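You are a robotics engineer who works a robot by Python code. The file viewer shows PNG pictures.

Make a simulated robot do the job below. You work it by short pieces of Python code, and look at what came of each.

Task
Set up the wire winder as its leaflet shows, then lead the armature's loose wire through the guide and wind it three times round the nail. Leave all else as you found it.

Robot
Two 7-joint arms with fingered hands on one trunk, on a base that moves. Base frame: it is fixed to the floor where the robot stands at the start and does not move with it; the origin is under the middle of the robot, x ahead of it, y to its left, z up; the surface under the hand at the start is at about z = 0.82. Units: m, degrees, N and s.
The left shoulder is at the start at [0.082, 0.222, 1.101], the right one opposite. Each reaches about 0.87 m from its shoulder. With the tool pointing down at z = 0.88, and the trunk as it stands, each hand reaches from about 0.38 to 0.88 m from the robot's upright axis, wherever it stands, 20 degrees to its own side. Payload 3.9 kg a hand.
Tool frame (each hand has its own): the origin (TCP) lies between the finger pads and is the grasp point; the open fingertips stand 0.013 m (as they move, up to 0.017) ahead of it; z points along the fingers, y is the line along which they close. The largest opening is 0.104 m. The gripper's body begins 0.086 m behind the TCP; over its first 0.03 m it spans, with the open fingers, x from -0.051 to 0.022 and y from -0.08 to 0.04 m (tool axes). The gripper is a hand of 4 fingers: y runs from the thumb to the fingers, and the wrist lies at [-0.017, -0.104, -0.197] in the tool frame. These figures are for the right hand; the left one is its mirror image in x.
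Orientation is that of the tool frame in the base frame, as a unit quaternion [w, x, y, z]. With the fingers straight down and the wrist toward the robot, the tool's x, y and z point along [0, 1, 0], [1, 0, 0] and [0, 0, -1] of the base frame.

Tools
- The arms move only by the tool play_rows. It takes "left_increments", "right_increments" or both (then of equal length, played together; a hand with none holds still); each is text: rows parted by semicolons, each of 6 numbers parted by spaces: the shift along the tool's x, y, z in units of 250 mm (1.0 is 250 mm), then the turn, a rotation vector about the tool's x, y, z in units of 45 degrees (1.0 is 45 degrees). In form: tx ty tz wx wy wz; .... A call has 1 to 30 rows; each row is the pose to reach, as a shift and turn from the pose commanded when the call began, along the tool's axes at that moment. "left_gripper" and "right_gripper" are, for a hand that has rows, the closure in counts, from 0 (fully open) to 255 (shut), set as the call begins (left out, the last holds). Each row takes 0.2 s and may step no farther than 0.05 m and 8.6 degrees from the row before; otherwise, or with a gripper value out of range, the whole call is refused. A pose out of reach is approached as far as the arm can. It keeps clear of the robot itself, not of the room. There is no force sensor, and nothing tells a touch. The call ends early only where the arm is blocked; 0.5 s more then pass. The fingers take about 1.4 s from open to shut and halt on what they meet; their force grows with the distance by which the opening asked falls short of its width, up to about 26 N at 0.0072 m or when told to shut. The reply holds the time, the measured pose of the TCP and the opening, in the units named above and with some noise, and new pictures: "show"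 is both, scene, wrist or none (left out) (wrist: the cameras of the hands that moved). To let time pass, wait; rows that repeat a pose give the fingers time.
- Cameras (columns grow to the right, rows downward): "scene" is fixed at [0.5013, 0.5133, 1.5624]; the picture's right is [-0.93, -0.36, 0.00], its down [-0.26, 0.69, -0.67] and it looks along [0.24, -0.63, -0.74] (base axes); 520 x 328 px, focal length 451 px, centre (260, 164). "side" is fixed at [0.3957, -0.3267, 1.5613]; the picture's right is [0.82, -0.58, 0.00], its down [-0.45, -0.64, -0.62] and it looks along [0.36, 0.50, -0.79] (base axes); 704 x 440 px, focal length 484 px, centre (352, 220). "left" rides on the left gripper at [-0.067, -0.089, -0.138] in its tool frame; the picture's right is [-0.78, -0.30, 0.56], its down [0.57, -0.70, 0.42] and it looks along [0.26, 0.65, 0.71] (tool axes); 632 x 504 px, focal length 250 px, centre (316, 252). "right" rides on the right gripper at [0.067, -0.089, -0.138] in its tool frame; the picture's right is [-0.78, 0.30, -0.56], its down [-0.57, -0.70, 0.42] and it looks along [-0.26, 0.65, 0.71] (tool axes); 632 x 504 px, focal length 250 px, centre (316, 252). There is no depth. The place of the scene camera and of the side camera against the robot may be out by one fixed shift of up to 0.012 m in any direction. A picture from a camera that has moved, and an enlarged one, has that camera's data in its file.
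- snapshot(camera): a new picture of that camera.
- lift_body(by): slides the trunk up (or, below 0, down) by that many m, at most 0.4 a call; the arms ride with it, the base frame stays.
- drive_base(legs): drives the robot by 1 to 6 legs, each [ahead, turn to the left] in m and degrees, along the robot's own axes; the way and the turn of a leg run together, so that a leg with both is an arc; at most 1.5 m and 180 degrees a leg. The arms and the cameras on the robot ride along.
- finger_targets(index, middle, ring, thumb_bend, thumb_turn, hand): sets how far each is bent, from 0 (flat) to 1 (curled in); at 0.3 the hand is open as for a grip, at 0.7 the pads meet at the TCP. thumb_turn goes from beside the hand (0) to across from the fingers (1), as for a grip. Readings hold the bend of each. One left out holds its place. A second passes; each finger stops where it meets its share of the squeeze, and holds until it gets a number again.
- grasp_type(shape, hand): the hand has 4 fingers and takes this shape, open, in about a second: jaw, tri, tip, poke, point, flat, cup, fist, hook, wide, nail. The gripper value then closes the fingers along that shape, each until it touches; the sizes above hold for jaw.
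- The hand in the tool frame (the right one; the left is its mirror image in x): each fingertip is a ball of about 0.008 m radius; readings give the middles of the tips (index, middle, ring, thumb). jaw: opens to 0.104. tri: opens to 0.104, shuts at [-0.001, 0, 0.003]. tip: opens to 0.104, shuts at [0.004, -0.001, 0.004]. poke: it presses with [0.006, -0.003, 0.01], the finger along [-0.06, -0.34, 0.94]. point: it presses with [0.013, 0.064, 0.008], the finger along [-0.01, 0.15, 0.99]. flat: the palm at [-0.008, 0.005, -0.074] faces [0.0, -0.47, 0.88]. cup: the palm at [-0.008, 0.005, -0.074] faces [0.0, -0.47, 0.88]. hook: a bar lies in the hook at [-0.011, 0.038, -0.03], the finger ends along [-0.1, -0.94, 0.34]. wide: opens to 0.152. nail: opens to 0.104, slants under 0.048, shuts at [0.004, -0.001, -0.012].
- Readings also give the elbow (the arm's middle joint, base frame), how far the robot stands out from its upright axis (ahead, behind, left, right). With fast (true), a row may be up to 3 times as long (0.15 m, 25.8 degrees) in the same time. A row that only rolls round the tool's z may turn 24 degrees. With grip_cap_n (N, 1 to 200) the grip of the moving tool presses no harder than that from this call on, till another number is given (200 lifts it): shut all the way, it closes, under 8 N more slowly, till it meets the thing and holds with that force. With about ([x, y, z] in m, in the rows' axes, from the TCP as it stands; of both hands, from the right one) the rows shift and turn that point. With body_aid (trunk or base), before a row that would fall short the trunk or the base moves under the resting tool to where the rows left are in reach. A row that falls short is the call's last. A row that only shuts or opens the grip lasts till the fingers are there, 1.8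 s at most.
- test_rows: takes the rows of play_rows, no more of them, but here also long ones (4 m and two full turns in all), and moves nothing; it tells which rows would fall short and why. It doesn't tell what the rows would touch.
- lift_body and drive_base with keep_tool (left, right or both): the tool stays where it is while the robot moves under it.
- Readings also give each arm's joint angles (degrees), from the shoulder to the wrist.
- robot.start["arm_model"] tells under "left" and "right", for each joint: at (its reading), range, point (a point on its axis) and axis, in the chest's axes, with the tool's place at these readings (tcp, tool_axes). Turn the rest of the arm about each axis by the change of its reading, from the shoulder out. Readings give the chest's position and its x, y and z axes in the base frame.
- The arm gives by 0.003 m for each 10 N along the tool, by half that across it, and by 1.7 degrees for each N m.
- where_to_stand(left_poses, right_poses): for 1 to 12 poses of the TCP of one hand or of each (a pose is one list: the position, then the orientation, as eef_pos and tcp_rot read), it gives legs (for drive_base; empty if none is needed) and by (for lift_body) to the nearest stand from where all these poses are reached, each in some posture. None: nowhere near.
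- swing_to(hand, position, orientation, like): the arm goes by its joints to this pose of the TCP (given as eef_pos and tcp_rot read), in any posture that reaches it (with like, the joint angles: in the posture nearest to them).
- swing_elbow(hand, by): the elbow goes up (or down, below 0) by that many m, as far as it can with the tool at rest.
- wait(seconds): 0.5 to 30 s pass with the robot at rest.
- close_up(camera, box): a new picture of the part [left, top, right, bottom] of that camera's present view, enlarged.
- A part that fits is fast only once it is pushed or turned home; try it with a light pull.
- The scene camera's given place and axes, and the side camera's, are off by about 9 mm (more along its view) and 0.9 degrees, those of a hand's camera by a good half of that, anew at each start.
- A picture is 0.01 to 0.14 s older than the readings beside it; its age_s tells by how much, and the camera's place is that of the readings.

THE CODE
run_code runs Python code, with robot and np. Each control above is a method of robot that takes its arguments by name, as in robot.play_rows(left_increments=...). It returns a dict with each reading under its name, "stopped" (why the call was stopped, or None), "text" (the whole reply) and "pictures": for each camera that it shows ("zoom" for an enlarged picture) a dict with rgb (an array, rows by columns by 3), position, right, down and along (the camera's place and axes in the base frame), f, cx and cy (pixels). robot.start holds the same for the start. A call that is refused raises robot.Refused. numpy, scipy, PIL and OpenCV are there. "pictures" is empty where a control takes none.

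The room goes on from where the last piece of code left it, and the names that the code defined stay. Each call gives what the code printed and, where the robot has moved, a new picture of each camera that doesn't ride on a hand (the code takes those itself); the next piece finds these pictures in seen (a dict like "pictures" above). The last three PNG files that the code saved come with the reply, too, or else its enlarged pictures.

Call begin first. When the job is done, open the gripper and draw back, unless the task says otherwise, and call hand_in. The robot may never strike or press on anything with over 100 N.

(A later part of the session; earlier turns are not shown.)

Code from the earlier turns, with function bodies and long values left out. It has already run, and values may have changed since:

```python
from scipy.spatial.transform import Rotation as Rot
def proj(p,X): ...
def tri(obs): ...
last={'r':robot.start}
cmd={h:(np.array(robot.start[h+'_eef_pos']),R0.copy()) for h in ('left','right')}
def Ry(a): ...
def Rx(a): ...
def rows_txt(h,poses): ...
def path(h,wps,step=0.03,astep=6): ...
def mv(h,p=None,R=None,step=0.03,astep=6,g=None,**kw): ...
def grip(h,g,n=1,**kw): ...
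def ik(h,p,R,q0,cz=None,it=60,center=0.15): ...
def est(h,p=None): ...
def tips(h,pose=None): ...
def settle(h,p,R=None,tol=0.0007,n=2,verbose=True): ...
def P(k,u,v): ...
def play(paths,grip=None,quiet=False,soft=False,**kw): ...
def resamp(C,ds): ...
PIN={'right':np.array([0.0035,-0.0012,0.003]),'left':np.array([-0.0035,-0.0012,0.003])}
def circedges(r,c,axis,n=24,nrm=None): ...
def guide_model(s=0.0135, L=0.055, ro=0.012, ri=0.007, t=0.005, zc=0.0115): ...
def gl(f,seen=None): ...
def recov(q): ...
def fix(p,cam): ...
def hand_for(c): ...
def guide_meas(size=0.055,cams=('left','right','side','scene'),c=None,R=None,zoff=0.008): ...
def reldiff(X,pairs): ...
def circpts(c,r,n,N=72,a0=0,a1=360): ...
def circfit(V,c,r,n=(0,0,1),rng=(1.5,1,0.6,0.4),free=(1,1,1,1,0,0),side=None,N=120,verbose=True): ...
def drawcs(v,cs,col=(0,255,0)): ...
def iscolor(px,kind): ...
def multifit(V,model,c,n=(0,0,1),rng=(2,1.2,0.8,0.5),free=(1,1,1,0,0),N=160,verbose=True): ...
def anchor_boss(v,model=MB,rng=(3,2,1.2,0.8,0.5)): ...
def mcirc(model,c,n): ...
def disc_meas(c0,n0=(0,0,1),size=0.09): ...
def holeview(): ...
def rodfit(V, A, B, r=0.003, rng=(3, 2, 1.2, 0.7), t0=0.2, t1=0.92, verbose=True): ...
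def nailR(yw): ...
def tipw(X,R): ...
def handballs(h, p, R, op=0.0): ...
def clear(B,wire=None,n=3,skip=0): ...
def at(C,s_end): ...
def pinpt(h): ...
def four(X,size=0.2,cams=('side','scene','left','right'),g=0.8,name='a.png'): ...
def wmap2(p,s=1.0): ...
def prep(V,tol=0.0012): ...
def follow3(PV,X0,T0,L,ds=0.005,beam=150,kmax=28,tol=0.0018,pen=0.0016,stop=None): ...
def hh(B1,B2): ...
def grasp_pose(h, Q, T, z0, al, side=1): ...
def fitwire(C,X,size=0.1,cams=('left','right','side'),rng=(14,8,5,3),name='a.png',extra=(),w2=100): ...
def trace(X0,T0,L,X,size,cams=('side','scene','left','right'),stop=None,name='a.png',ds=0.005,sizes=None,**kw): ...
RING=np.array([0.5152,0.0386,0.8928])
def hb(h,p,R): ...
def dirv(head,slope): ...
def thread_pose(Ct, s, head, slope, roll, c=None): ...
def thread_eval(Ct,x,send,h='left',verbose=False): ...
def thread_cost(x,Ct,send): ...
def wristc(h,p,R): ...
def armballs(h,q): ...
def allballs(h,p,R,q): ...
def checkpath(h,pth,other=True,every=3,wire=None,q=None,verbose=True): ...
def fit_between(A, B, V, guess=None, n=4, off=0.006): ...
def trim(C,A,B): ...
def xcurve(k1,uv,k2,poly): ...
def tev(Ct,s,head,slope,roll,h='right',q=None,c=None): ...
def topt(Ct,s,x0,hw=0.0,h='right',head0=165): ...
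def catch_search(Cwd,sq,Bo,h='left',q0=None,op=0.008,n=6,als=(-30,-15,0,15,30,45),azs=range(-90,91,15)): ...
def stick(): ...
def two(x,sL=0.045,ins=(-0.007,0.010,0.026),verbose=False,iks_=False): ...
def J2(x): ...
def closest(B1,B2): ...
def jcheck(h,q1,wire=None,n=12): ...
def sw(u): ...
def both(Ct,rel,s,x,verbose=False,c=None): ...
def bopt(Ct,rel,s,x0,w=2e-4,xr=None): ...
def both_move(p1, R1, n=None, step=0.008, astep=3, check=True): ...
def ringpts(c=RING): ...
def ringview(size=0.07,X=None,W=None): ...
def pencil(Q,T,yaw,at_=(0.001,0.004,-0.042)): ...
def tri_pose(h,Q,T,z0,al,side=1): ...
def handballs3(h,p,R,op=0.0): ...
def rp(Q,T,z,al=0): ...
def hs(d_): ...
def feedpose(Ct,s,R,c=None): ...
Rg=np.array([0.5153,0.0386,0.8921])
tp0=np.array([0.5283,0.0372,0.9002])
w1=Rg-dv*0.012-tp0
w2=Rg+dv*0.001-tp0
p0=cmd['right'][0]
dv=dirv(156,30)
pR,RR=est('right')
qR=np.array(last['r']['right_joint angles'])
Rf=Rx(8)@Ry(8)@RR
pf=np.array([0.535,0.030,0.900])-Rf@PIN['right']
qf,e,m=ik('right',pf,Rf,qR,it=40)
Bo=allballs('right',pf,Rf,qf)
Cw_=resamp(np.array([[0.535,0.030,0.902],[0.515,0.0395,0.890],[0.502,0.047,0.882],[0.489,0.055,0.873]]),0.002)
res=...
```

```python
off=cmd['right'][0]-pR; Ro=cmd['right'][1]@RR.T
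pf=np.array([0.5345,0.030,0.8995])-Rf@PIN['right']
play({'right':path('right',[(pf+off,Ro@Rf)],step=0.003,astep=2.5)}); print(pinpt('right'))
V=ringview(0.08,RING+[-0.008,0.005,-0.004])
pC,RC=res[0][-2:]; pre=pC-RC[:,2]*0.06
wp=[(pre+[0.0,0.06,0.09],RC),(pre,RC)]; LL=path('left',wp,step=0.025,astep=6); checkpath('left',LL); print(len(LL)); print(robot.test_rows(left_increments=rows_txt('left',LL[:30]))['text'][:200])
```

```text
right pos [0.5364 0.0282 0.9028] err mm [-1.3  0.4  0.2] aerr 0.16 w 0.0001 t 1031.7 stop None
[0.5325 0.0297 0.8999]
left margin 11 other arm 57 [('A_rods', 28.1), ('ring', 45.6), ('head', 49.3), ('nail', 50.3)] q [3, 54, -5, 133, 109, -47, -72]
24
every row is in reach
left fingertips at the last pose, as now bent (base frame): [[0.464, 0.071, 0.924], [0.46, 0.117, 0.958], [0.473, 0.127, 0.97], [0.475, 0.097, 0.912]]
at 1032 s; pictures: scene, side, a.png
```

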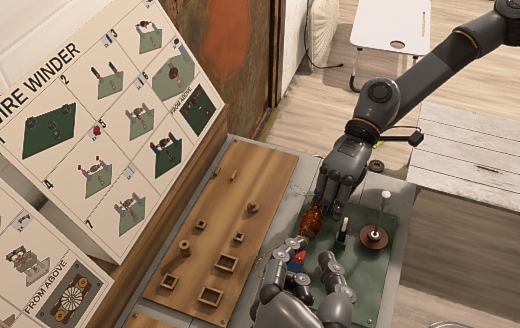

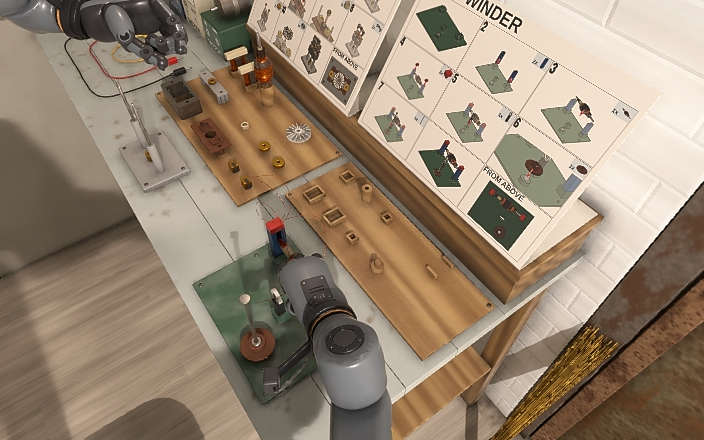

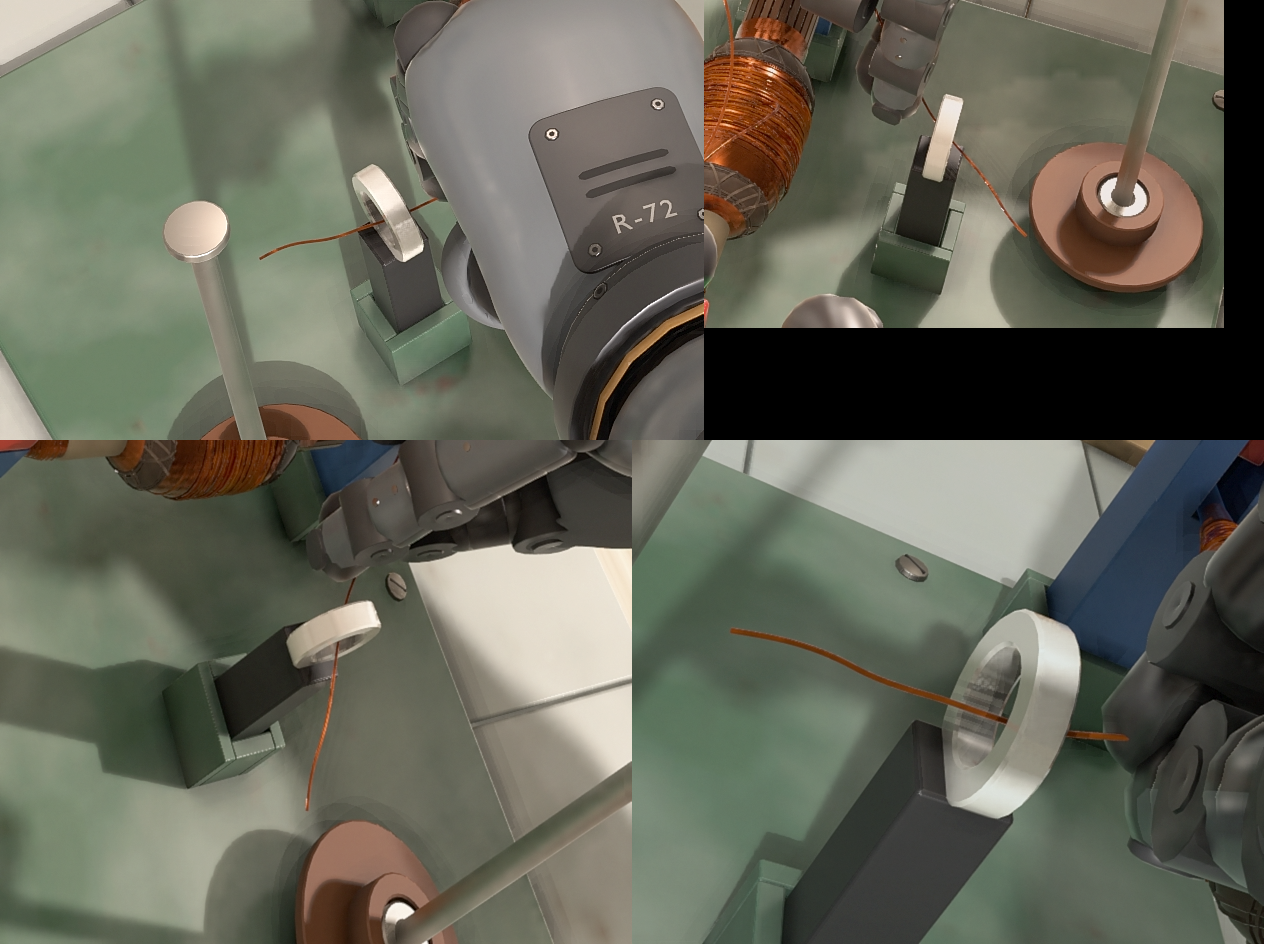

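```python
tipE,e=tri([P(0,260,259),P(1,1026,237),P(3,731,631)]); print(tipE,e)
rightp=[(731,631),(780,638),(820,652),(870,676),(940,699),(1005,719)]
pts=[]
for uv in [(1008,213),(990,187),(972,163),(957,146)]:
    X,b=xcurve(1,uv,3,rightp); print(np.round(X,4),round(b[0],4)); pts.append(X)
Cs=resamp(np.array([pinpt('right')]+pts[::-1]+[tipE]),0.001)
Bo=allballs('right',*est('right'),np.array(last['r']['right_joint angles']))
res=catch_search(Cs,0.012,Bo,q0=np.array([14,59,-22,126,112,-36,-78.]),op=0.009,n=4,als=(-20,-12,-5),azs=range(5,31,8))
res=[r for r in res if r[1]==1]; pC,RC=res[0][-2:]; pre=pC-RC[:,2]*0.045
Rm=Rot.from_rotvec(0.45*Rot.from_matrix(RC@cmd['left'][1].T).as_rotvec()).as_matrix()@cmd['left'][1]
for wp in ([(np.array([0.47,0.16,1.12]),Rm),(pre+[0.0,0.025,0.06],RC),(pre,RC)],):
    LL=path('left',wp,step=0.025,astep=6); checkpath('left',LL,every=1); print(len(LL)); print(robot.test_rows(left_increments=rows_txt('left',LL[:30]))['text'][:200])
```

```text
[0.4836 0.0544 0.8775] [0.0008, 0.0005, 0.0011]
[0.491  0.0513 0.8821] 0.0
[0.4981 0.0462 0.885 ] 0.0
[0.5051 0.0421 0.8884] 0.0
[0.5106 0.0395 0.8908] 0.0
5.1 1 -20 13 ('ring', 8.1) 10 117 ('tray2', 46.4) [ 0.43 -0.53 -0.73] [ 17  62 -25 129 106 -35 -68] 15
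5.0 1 -20 5 ('nail', 5.0) 13 114 ('tray2', 71.7) [ 0.51 -0.43 -0.75] [ 21  68 -32 134  90 -28 -55] 10
4.4 1 -20 21 ('ring', 7.8) 9 119 ('tray2', 22.4) [ 0.35 -0.63 -0.69] [ 15  55 -20 123 116 -43 -75] 21
2.8 1 -12 5 ('nail', 3.1) 6 105 ('tray2', 71.0) [ 0.42 -0.37 -0.83] [ 28  68 -35 132  91 -35 -48] 12
left margin 10 other arm 47 [('ring', 34.7), ('head', 36.5), ('nail', 38.0), ('stem', 45.6)] q [8, 59, -11, 134, 105, -44, -65]
22
every row is in reach
left fingertips at the last pose, as now bent (base frame): [[0.468, 0.059, 0.92], [0.466, 0.103, 0.957], [0.48, 0.113, 0.969], [0.479, 0.086, 0.909]]
at 1032 s; pictures: scene, side
```

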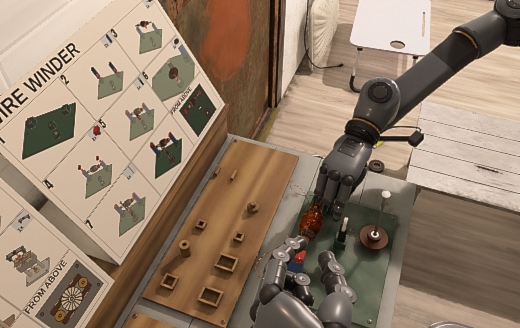

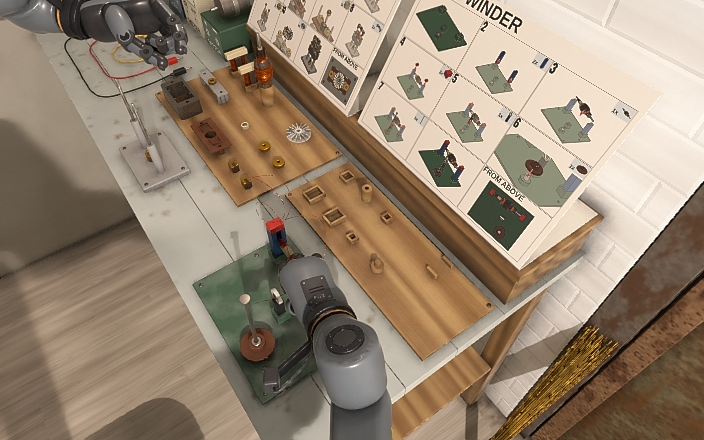

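```python
play({'left':LL},grip={'left':215}); print(last['r']['left_joint angles'])
Q,T=at(Cs,0.015); pC,RC=grasp_pose('left',Q,T,Rot.from_rotvec(T*np.radians(13)).apply([0,0,-1.]),-19,1); pC=pC+RC[:,2]*0.0005
print(Q,T,clear(handballs('left',pC,RC,0.01),None,3),closest(handballs('left',pC,RC,0.01),Bo))
V=four(Q,0.08)
```

```text
left pos [0.4773 0.0737 0.92  ] err mm [ 2.  -1.  -0.1] aerr 0.33 w 0.0137 t 1036.5 stop None
[12.8, 65.3, -16.1, 132.6, 111.2, -37.7, -67.5]
[0.4955 0.0481 0.8839] [-0.7759  0.5363 -0.3322] [('ring', 5.2), ('stem', 7.0), ('nail', 9.3)] (4, array([0.508, 0.049, 0.946, 0.01 ]), array([0.531, 0.042, 0.943, 0.01 ]))
at 1037 s; pictures: scene, side, a.png
```

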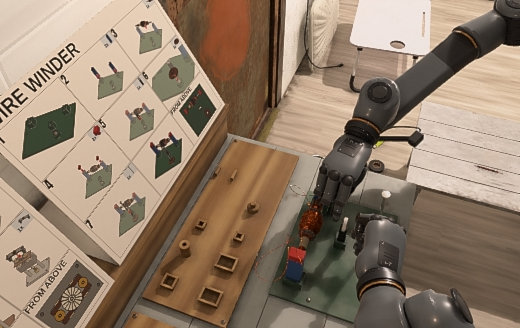

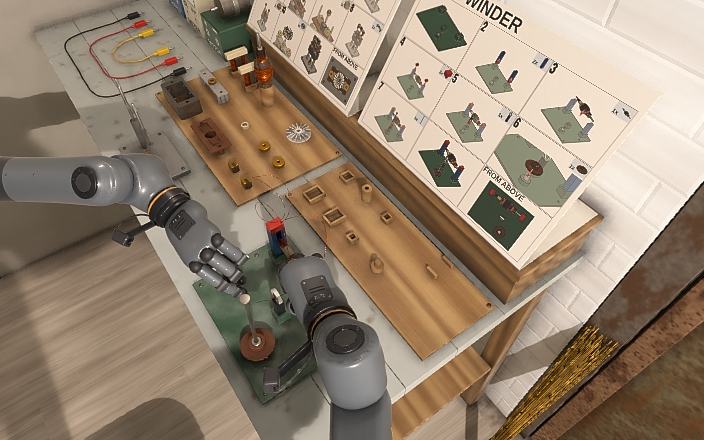

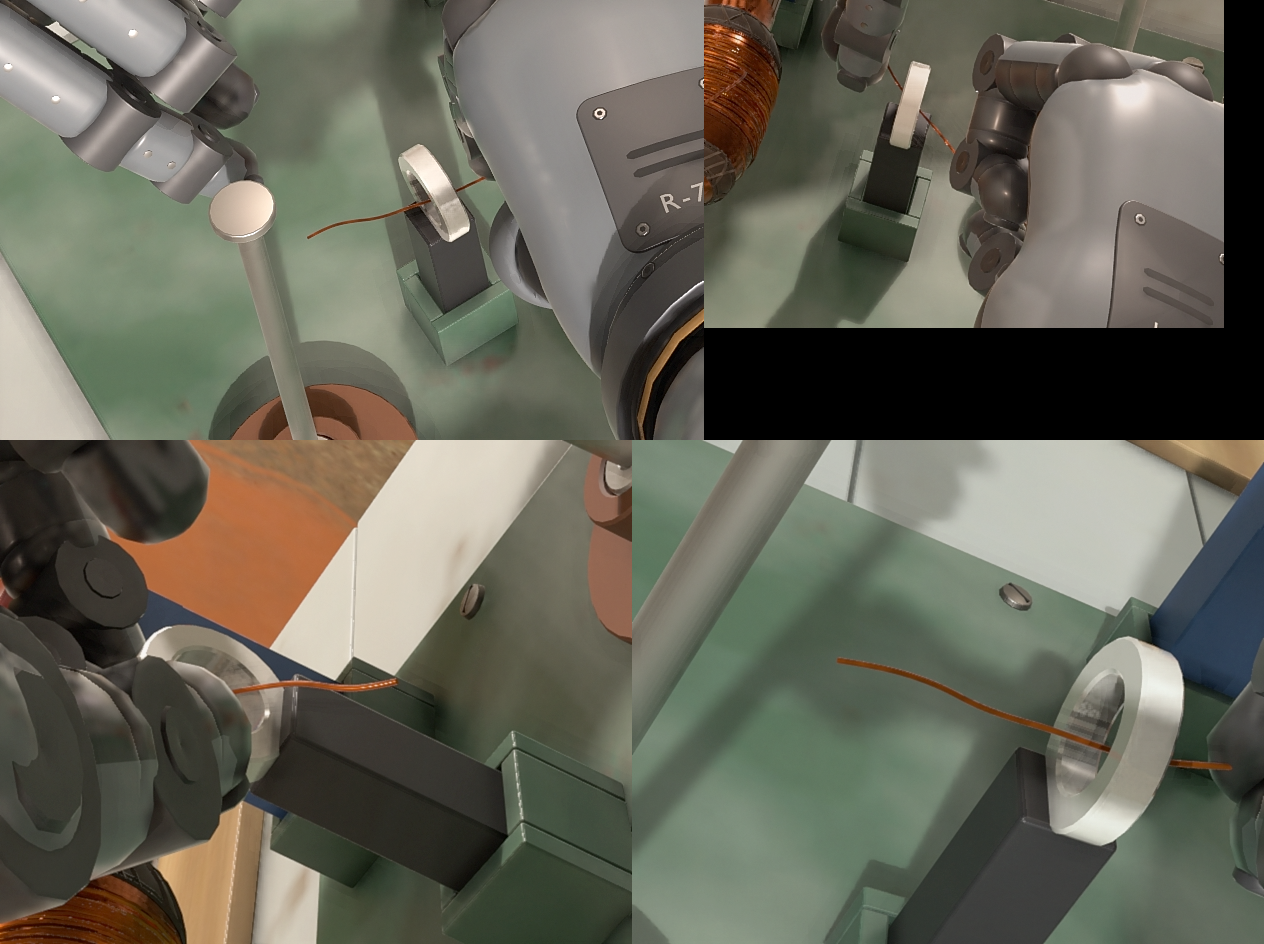

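```python
print(proj(V[2],tipE)+[0,440],proj(V[2],Q)+[0,440]); X,e=tri([P(2,397,682),P(3,838,661)]); print(X,e,X-tipE); X2,e=tri([P(2,397,682),P(0,307,238)]); print(X2,e,X2-tipE)
Q,T=at(Cs,0.014); Q=Q+0.5*((X+X2)/2-tipE)
pC,RC=grasp_pose('left',Q,T,Rot.from_rotvec(T*np.radians(13)).apply([0,0,-1.]),-23,1); pC=pC+RC[:,2]*0.0005
print(Q,clear(handballs('left',pC,RC,0.01),None,3),closest(handballs('left',pC,RC,0.01),Bo)[0])
off=cmd['left'][0]-est('left')[0]
LL=path('left',[(pC-RC[:,2]*0.02+off,RC),(pC+off,RC)],step=0.007); checkpath('left',LL,every=1); play({'left':LL}); settle('left',pC,tol=0.0006)
grip('left',238,grip_cap_n=4); print(last['r']['left_fingertips'])
V=four(Q,0.05)
```

```text
[399.8777 687.0267] [315.8204 691.7182]
[0.4832 0.0542 0.8781] [0.0001, 0.0001] [-0.0005 -0.0002  0.0006]
[0.4841 0.0534 0.8778] [0.0003, 0.0003] [ 0.0005 -0.0009  0.0004]
[0.4947 0.0484 0.8838] [('ring', 5.7), ('stem', 7.2), ('nail', 9.8)] 9
left margin 11 other arm 14 [('stem', 4.4), ('ring', 5.6), ('nail', 16.4), ('sockG', 27.7)] q [15, 59, -22, 128, 107, -38, -71]
left pos [0.4942 0.0507 0.8879] err mm [ 0.2  0.  -0.2] aerr 0.40 w 0.0137 t 1038.4 stop None
settled [0.4969 0.0491 0.8879] err [ 0.3 -0.1  0.1] cmd off [-1.1 -0.   0.2]
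[[-0.0075, 0.0094, 0.0037], [0.0107, -0.0037, -0.0485], [0.0297, -0.0063, -0.0556], [-0.0003, -0.0103, 0.002]]
at 1041 s; pictures: scene, side, a.png
```

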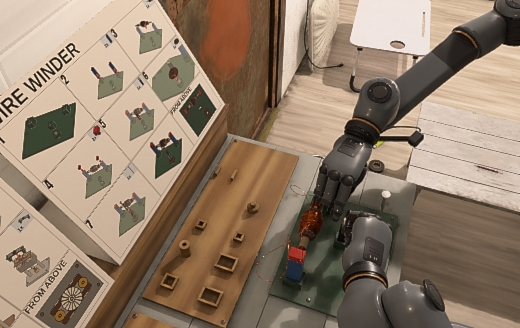

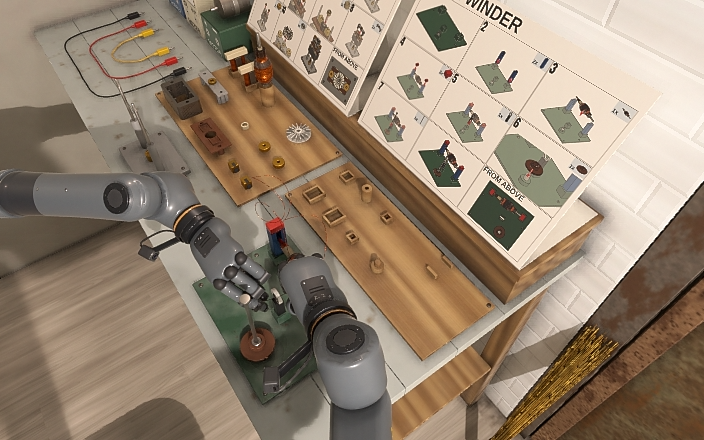

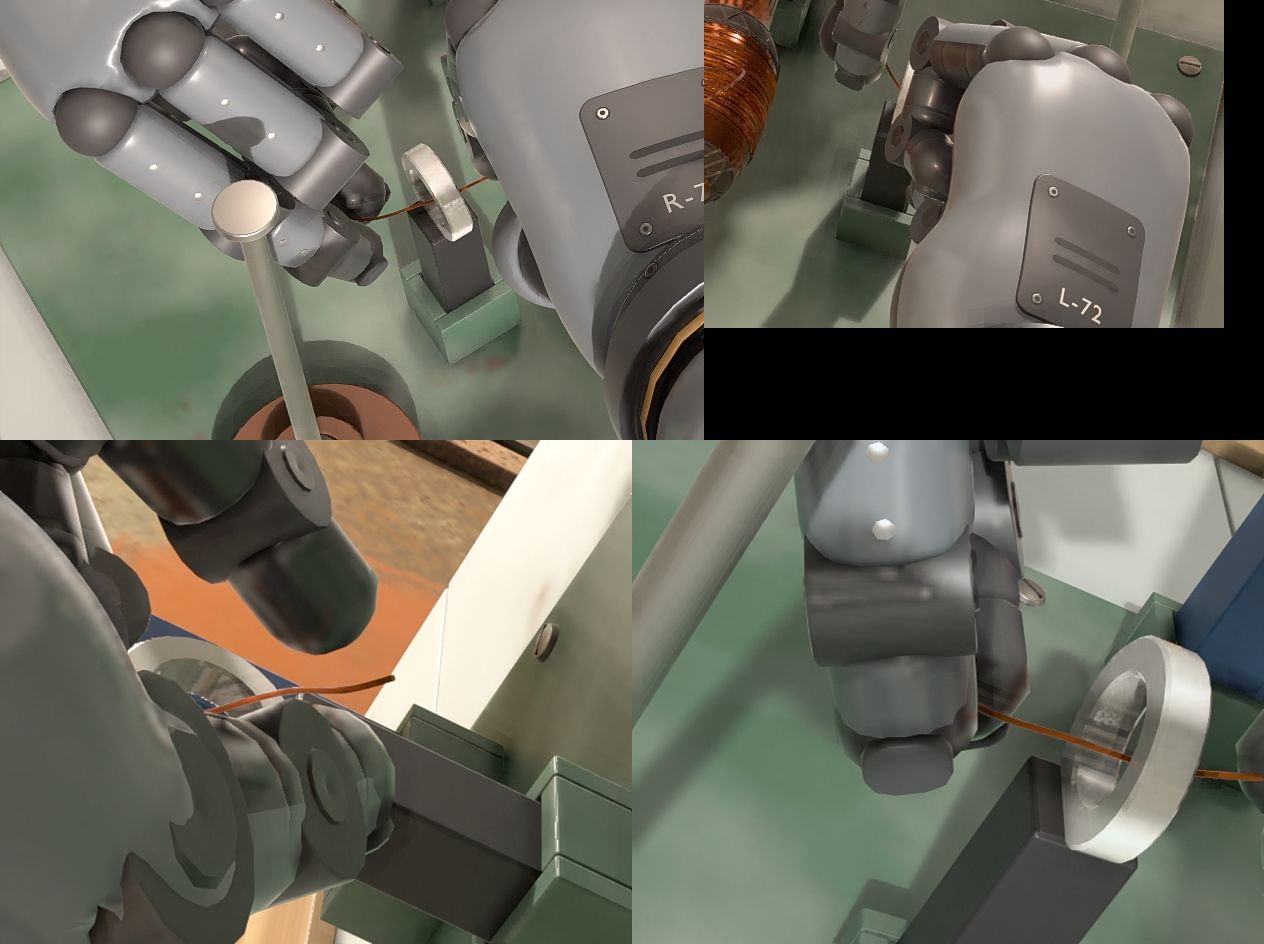

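```python
grip('left',255,grip_cap_n=5); print(last['r']['left_fingertips'])
V=four(Q+[0.01,-0.004,0.003],0.06)
pR,RR=est('right'); print(clear(handballs('right',pR,RR,0.012),None,3),closest(handballs('right',pR,RR,0.012),hb('left',*est('left')))[0])
```

```text
[[-0.0067, 0.0035, 0.0037], [0.011, -0.004, -0.0454], [0.0302, -0.0065, -0.0537], [0.0013, -0.0073, 0.0038]]
[('ring', 7.2), ('stem', 12.2), ('arm', 16.9)] 9
at 1042 s; pictures: scene, side, a.png
```

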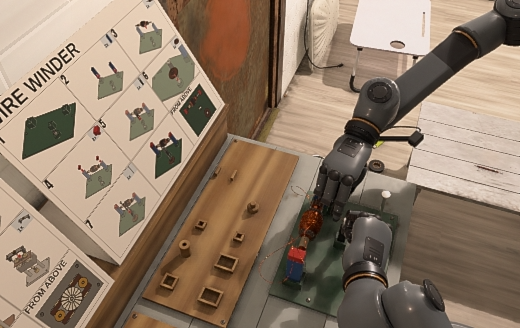

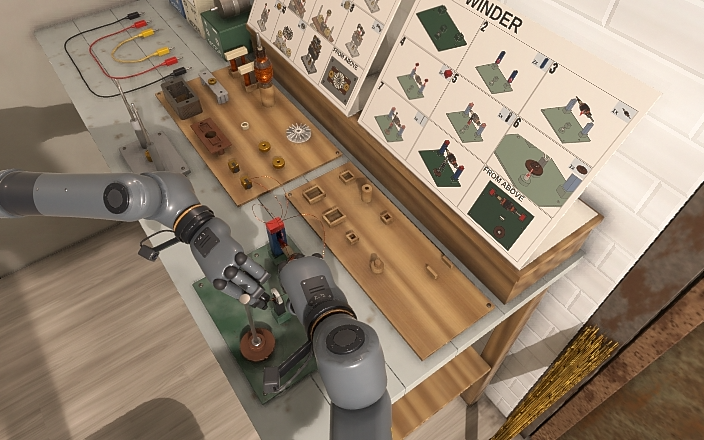

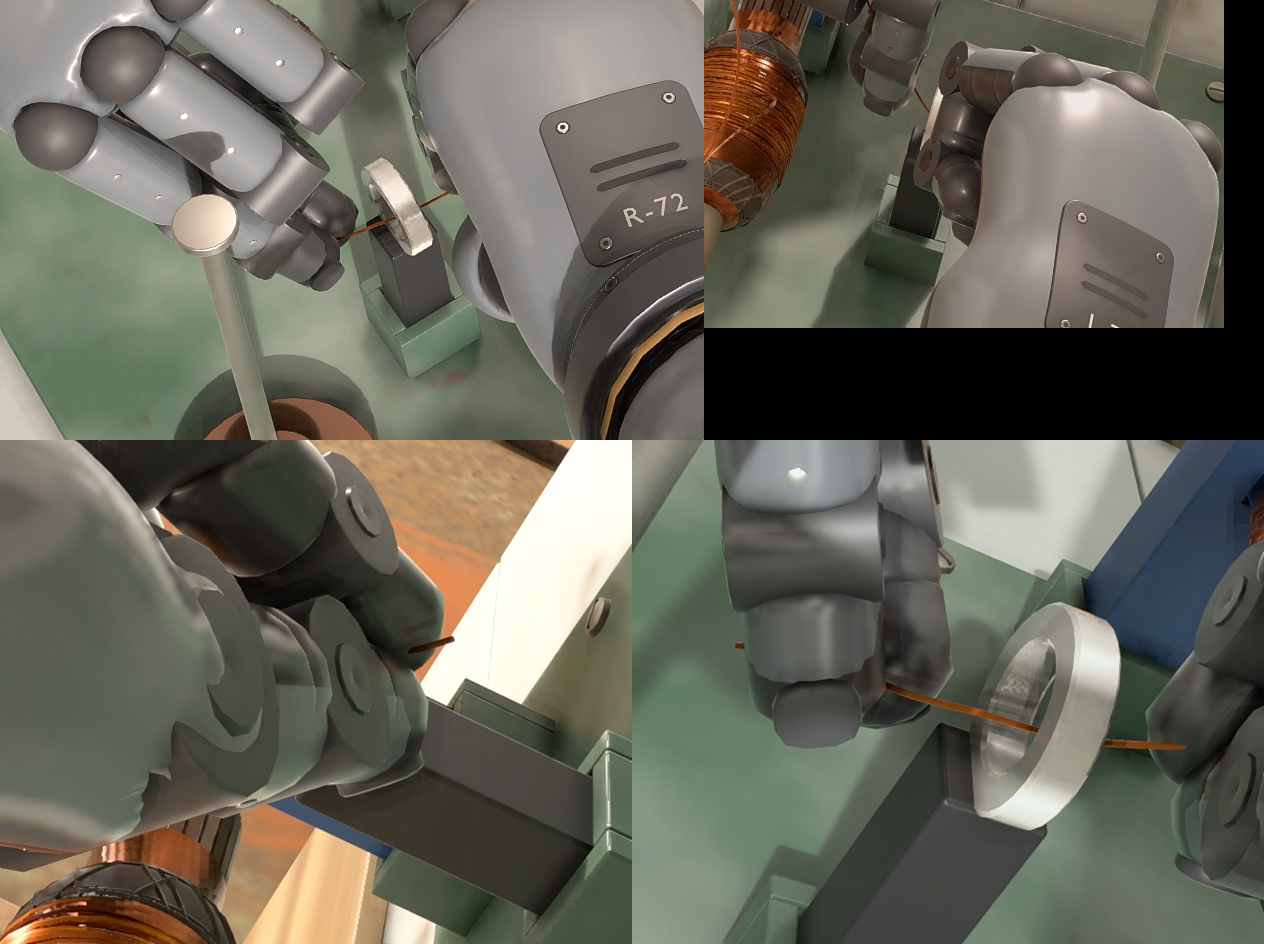

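```python
grip('right',212,grip_cap_n=5)
p0=cmd['left'][0]
LL=path('left',[(p0+[-0.021,0.013,0.003],None)],step=0.004); checkpath('left',LL,every=1); play({'left':LL})
V=ringview(0.12,RING+[0.0,0.005,0.005])
```

```text
left margin 13 other arm 15 [('stem', 5.9), ('ring', 7.1), ('nail', 16.5), ('sockG', 28.5)] q [10, 61, -18, 131, 109, -38, -72]
left pos [0.4749 0.0621 0.8914] err mm [ 0.4 -0.   0.4] aerr 0.40 w 0.0002 t 1044.4 stop None
at 1045 s; pictures: scene, side, a.png
```

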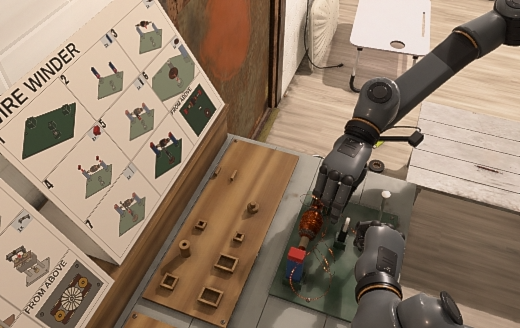

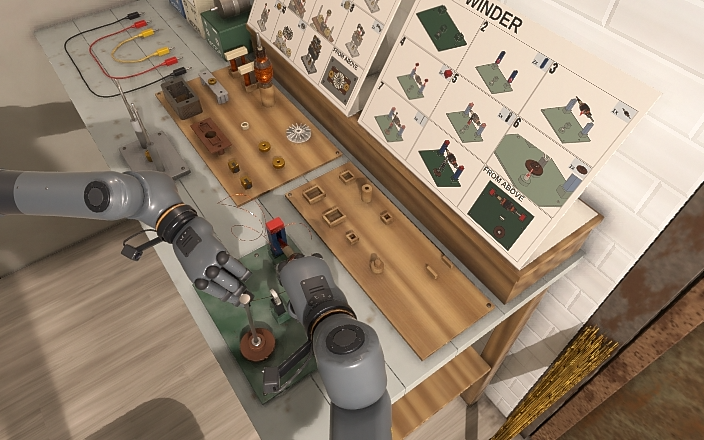

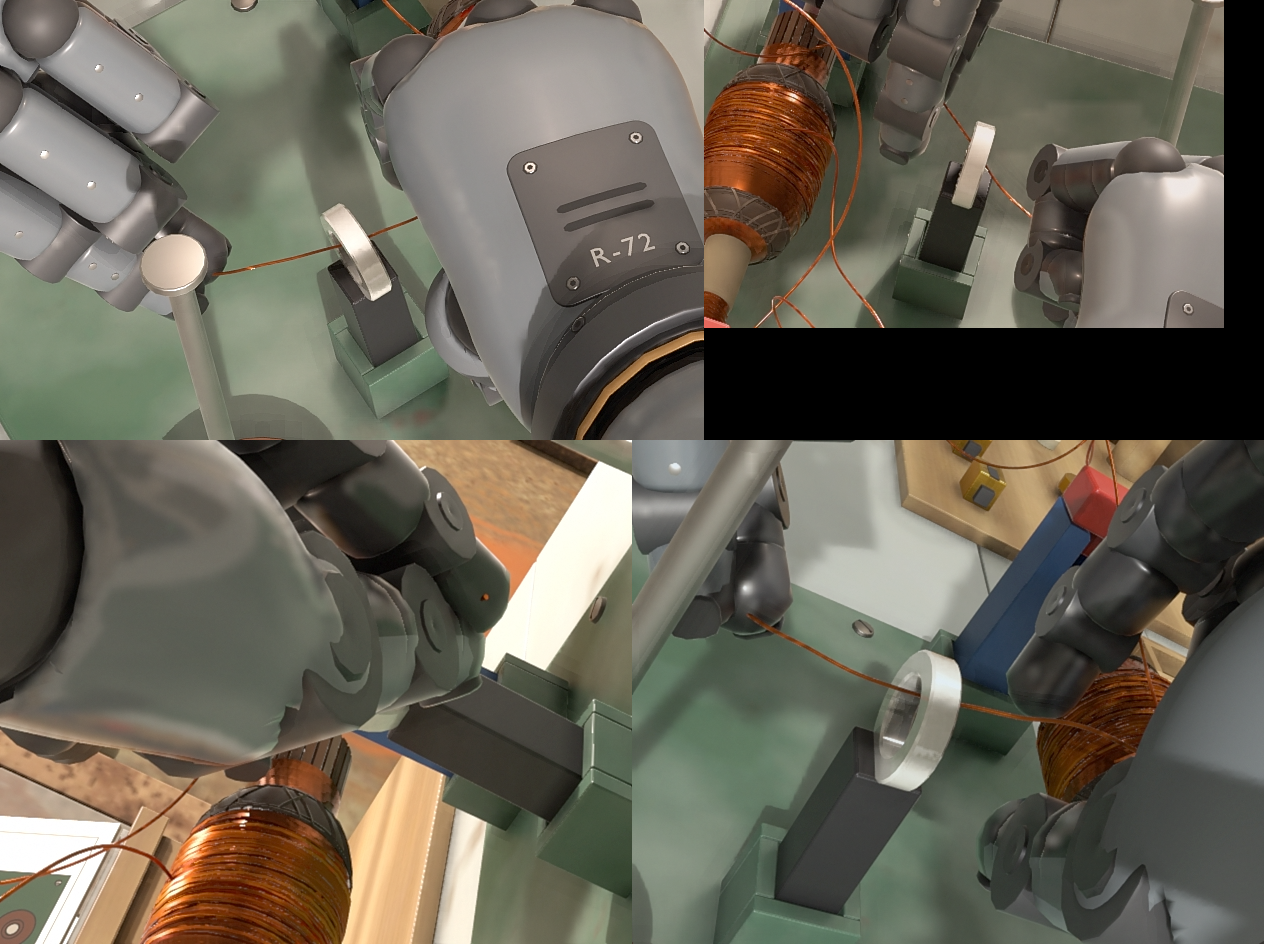

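```python
rightp=[(750,616),(800,648),(860,677),(920,694),(962,705),(1020,715),(1080,725),(1135,746)]
pts=[]
for uv in [(217,273),(255,267),(300,255),(333,245),(372,236),(416,218)]:
    X,b=xcurve(0,uv,3,rightp); print(np.round(X,4),round(b[0],4),b[1:]); pts.append(X)
for uv in [(1030,216),(1008,193),(990,170),(970,138),(947,105)]:
    X,b=xcurve(1,uv,3,rightp); print(np.round(X,4),round(b[0],4),b[1:])
print(pinpt('left'),pinpt('right'),tips('right')[[0,3]])
V2=four([0.56,0.07,0.93],0.26)
```

```text
[0.4809 0.0549 0.8892] 0.0001 (np.float64(759.6491228070175), np.float64(622.1754385964912))
[0.4896 0.0503 0.8902] 0.0001 (np.float64(805.2631578947369), np.float64(650.5438596491229))
[0.5002 0.0454 0.8925] 0.0 (np.float64(863.1578947368421), np.float64(677.8947368421052))
[0.5078 0.0405 0.8969] 0.0001 (np.float64(912.6315789473684), np.float64(691.9122807017544))
[0.516  0.0334 0.9034] 0.0 (np.float64(973.1929824561404), np.float64(706.9298245614035))
[0.5262 0.0275 0.9106] 0.0 (np.float64(1047.3684210526314), np.float64(719.561403508772))
[0.4927 0.0494 0.8905] 0.0 (np.float64(821.0526315789474), np.float64(658.1754385964912))
[0.5006 0.0453 0.8926] 0.0 (np.float64(865.2631578947369), np.float64(678.4912280701755))
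[0.5075 0.0416 0.8961] 0.0001 (np.float64(908.421052631579), np.float64(690.719298245614))
[0.5156 0.0362 0.9012] 0.0 (np.float64(963.0175438596491), np.float64(705.1754385964912))
[0.5246 0.0314 0.9072] 0.0 (np.float64(1026.3157894736842), np.float64(716.0526315789474))
[0.4731 0.0605 0.8872] [0.5329 0.0298 0.8997] [[0.5335 0.0459 0.907 ]
 [0.5326 0.0148 0.8924]]
at 1045 s; pictures: a.png
```

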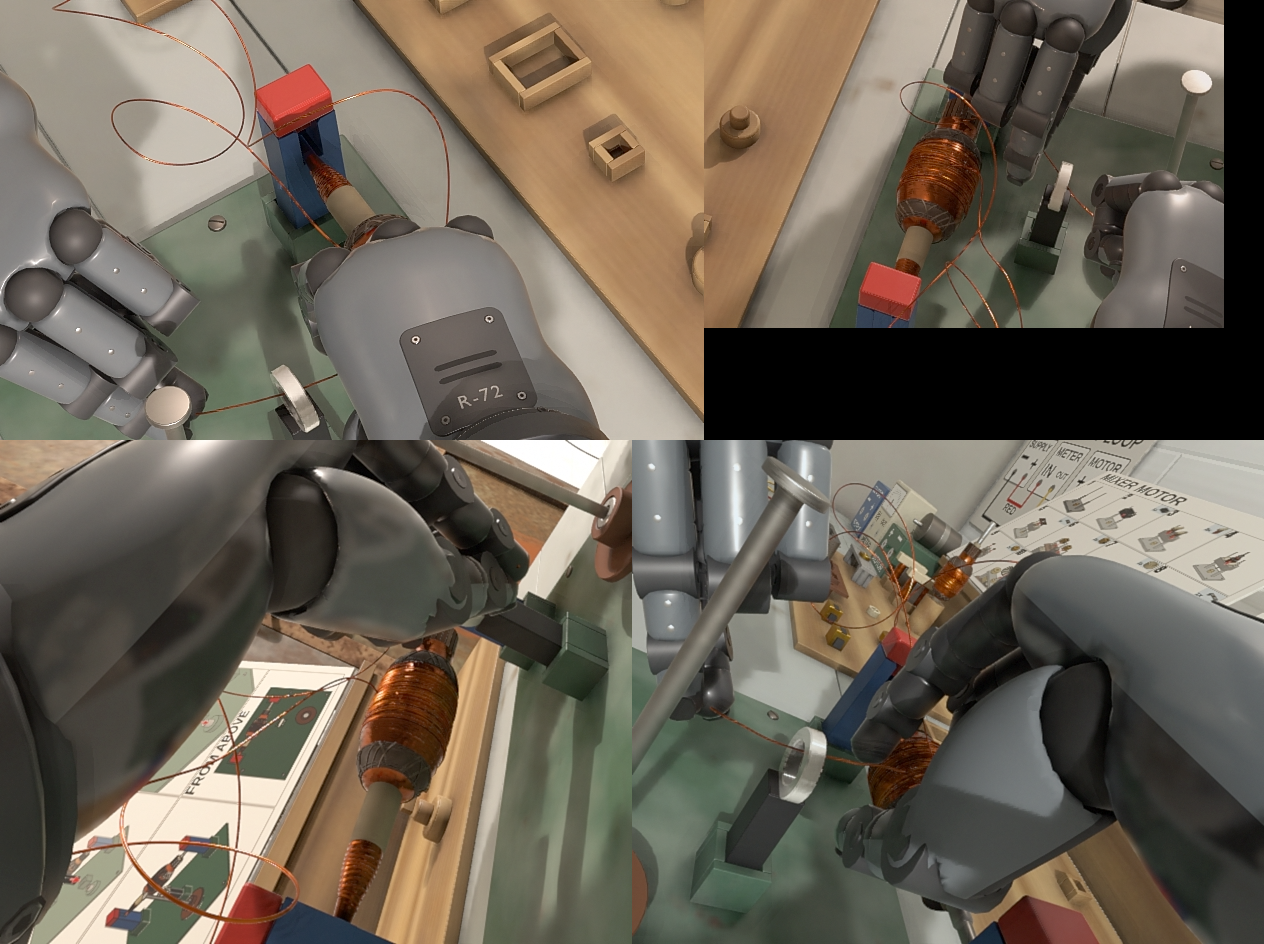

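```python
Qr=np.array([0.534,0.0265,0.9135]); d_=Qr-pinpt('right'); print(d_, closest(handballs('right',est('right')[0]+d_,est('right')[1],0.012),hb('left',*est('left')))[0])
mv('right',cmd['right'][0]+d_,None,step=0.004); grip('right',228,grip_cap_n=4)
V=four(Qr+[-0.006,0.003,-0.004],0.06); print(pinpt('right'),last['r']['right_fingertips'])
```

```text
[ 0.0011 -0.0033  0.0138] 35
right pos [0.5373 0.0248 0.9166] err mm [-1.5  0.3  0.2] aerr 0.22 w 0.0187 t 1045.6 stop None
[0.5349 0.0251 0.9139] [[0.0082, 0.0117, 0.0054], [-0.0109, -0.0041, -0.0467], [-0.0304, -0.0069, -0.054], [-0.0003, -0.0119, 0.0015]]
at 1047 s; pictures: scene, side, a.png
```

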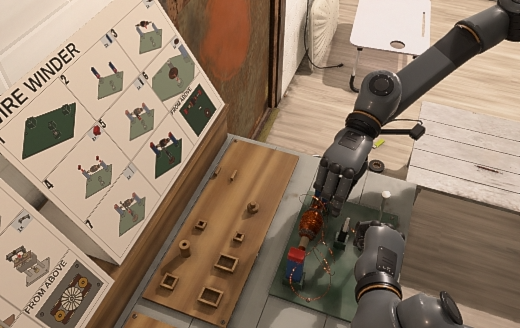

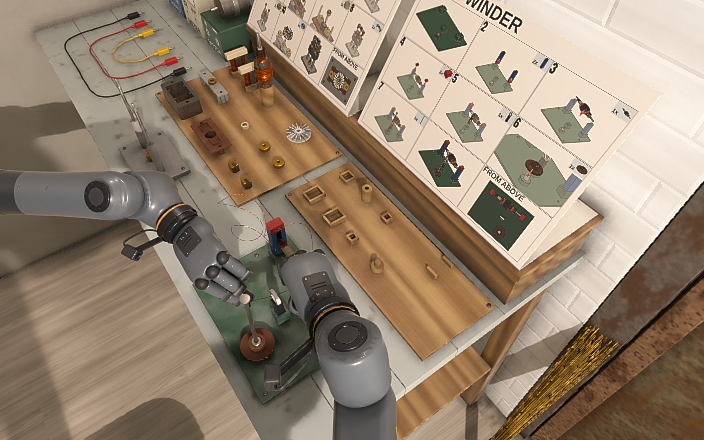

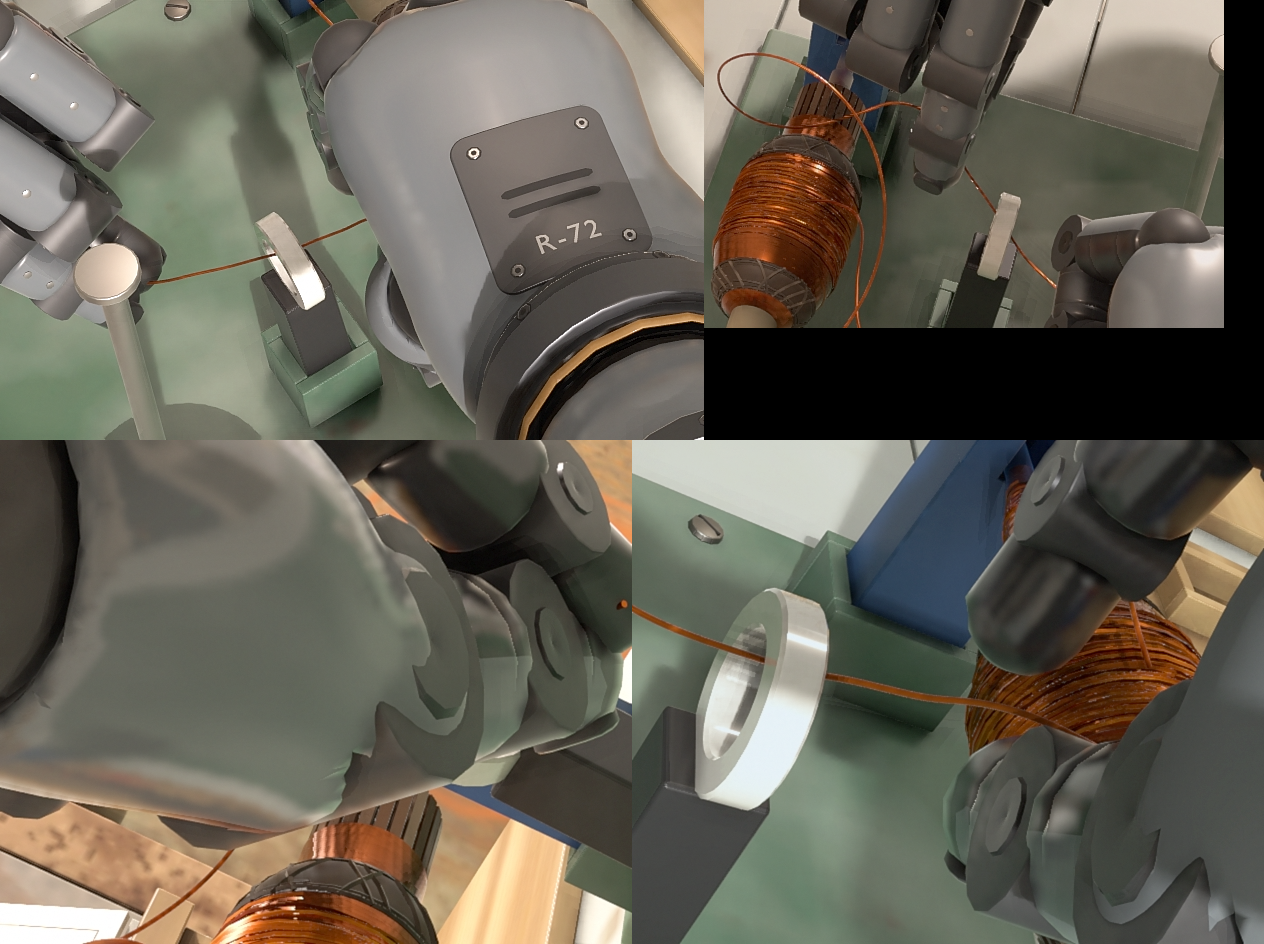

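```python
rightp=[(828,677),(900,693),(970,701),(1020,713),(1060,727),(1120,755)]
pts=[]
for uv in [(995,213),(980,190),(965,168),(950,146),(935,124)]:
    X,b=xcurve(1,uv,3,rightp); print(np.round(X,4),round(b[0],4),np.round(b[1:])); pts.append(X)
for uv in [(335,232),(366,221)]:
    X,b=xcurve(0,uv,3,rightp); print('s',np.round(X,4),round(b[0],4),np.round(b[1:]))
Cs=resamp(np.array(pts),0.0005); Qp=pinpt('right'); j=np.argmin(np.linalg.norm(Cs-Qp,axis=1)); d_=Cs[j]-Qp; print(Qp,d_,d_@est('right')[1],proj(V[1],Qp)+[704,0],proj(V[3],Qp)+[632,440])
```

```text
[0.5166 0.0364 0.9004] 0.0024 [828. 677.]
[0.5215 0.033  0.9039] 0.0001 [872. 687.]
[0.5274 0.0298 0.908 ] 0.0 [937. 697.]
[0.5334 0.0265 0.9121] 0.0 [1003.  709.]
[0.5394 0.0226 0.9152] 0.0 [1067.  730.]
s [0.5235 0.0311 0.9058] 0.0 [897. 692.]
s [0.5301 0.0257 0.9123] 0.0 [981. 704.]
[0.5349 0.0251 0.9139] [ 0.0006  0.     -0.0007] [-0.0006 -0.0001  0.0006] [946.939  137.2846] [1024.4852  711.0654]
at 1047 s; pictures: none, as the robot has not moved
```

```python
grip('right',255,grip_cap_n=3); print(last['r']['right_fingertips'])
V=four(Qp+[-0.006,0.003,-0.004],0.06)
```

```text
[[0.007, 0.0017, 0.0042], [-0.0109, -0.0041, -0.0467], [-0.0304, -0.0069, -0.054], [0.0001, -0.006, 0.004]]
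at 1049 s; pictures: scene, side, a.png
```

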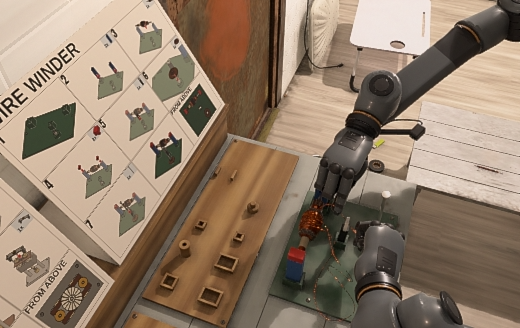

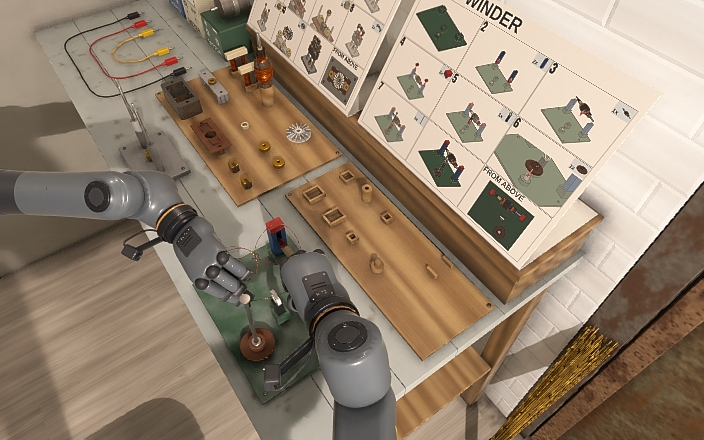

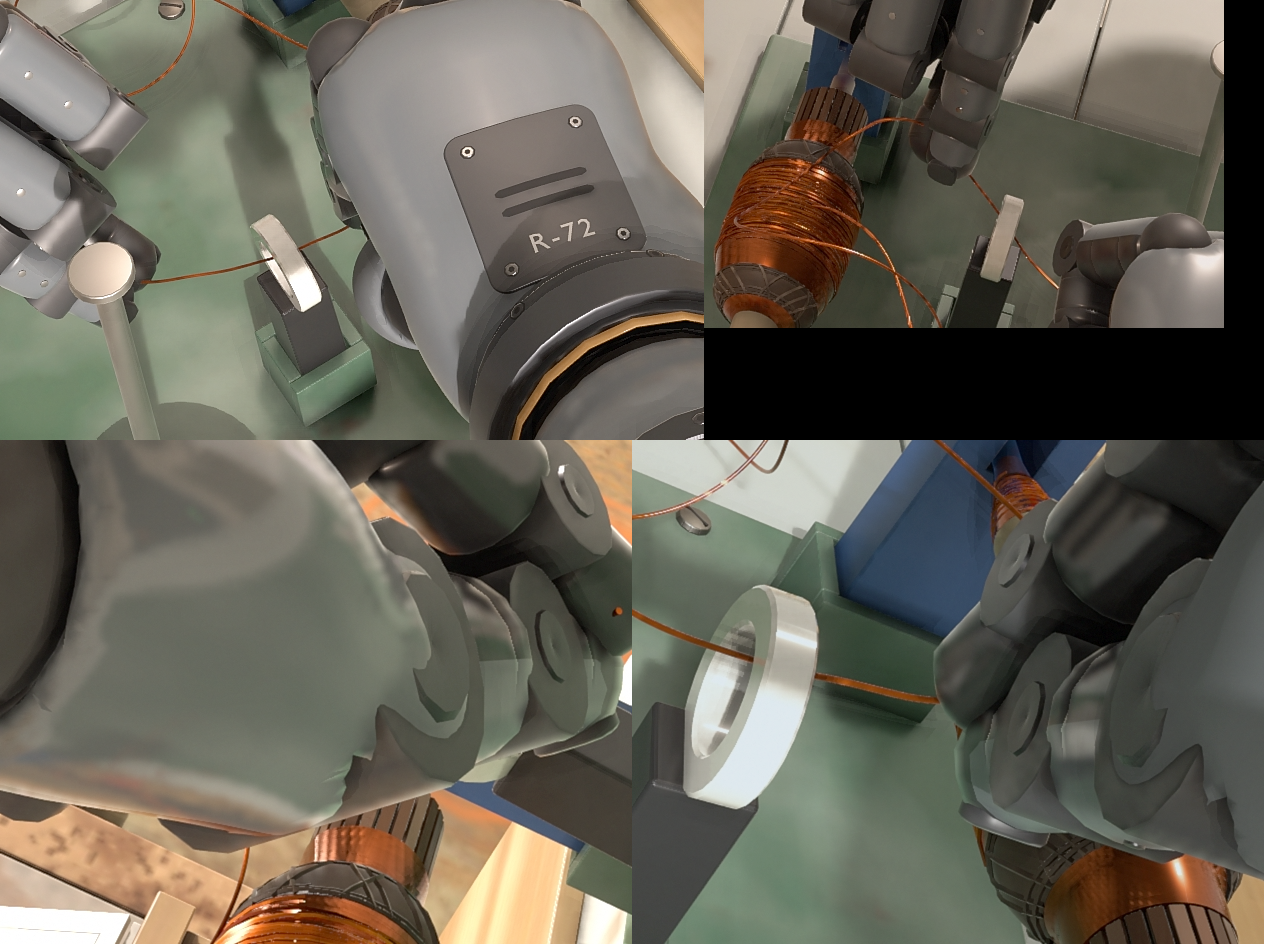

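```python
grip('right',224,grip_cap_n=3)
V=four(Qp+[-0.006,0.003,-0.004],0.06); print(pinpt('right'),last['r']['right_fingertips'])
```

```text
[0.535  0.0251 0.9139] [[0.0083, 0.0145, 0.0042], [-0.0109, -0.0041, -0.0467], [-0.0304, -0.0069, -0.054], [-0.0001, -0.0148, 0.0029]]
at 1053 s; pictures: scene, side, a.png
```

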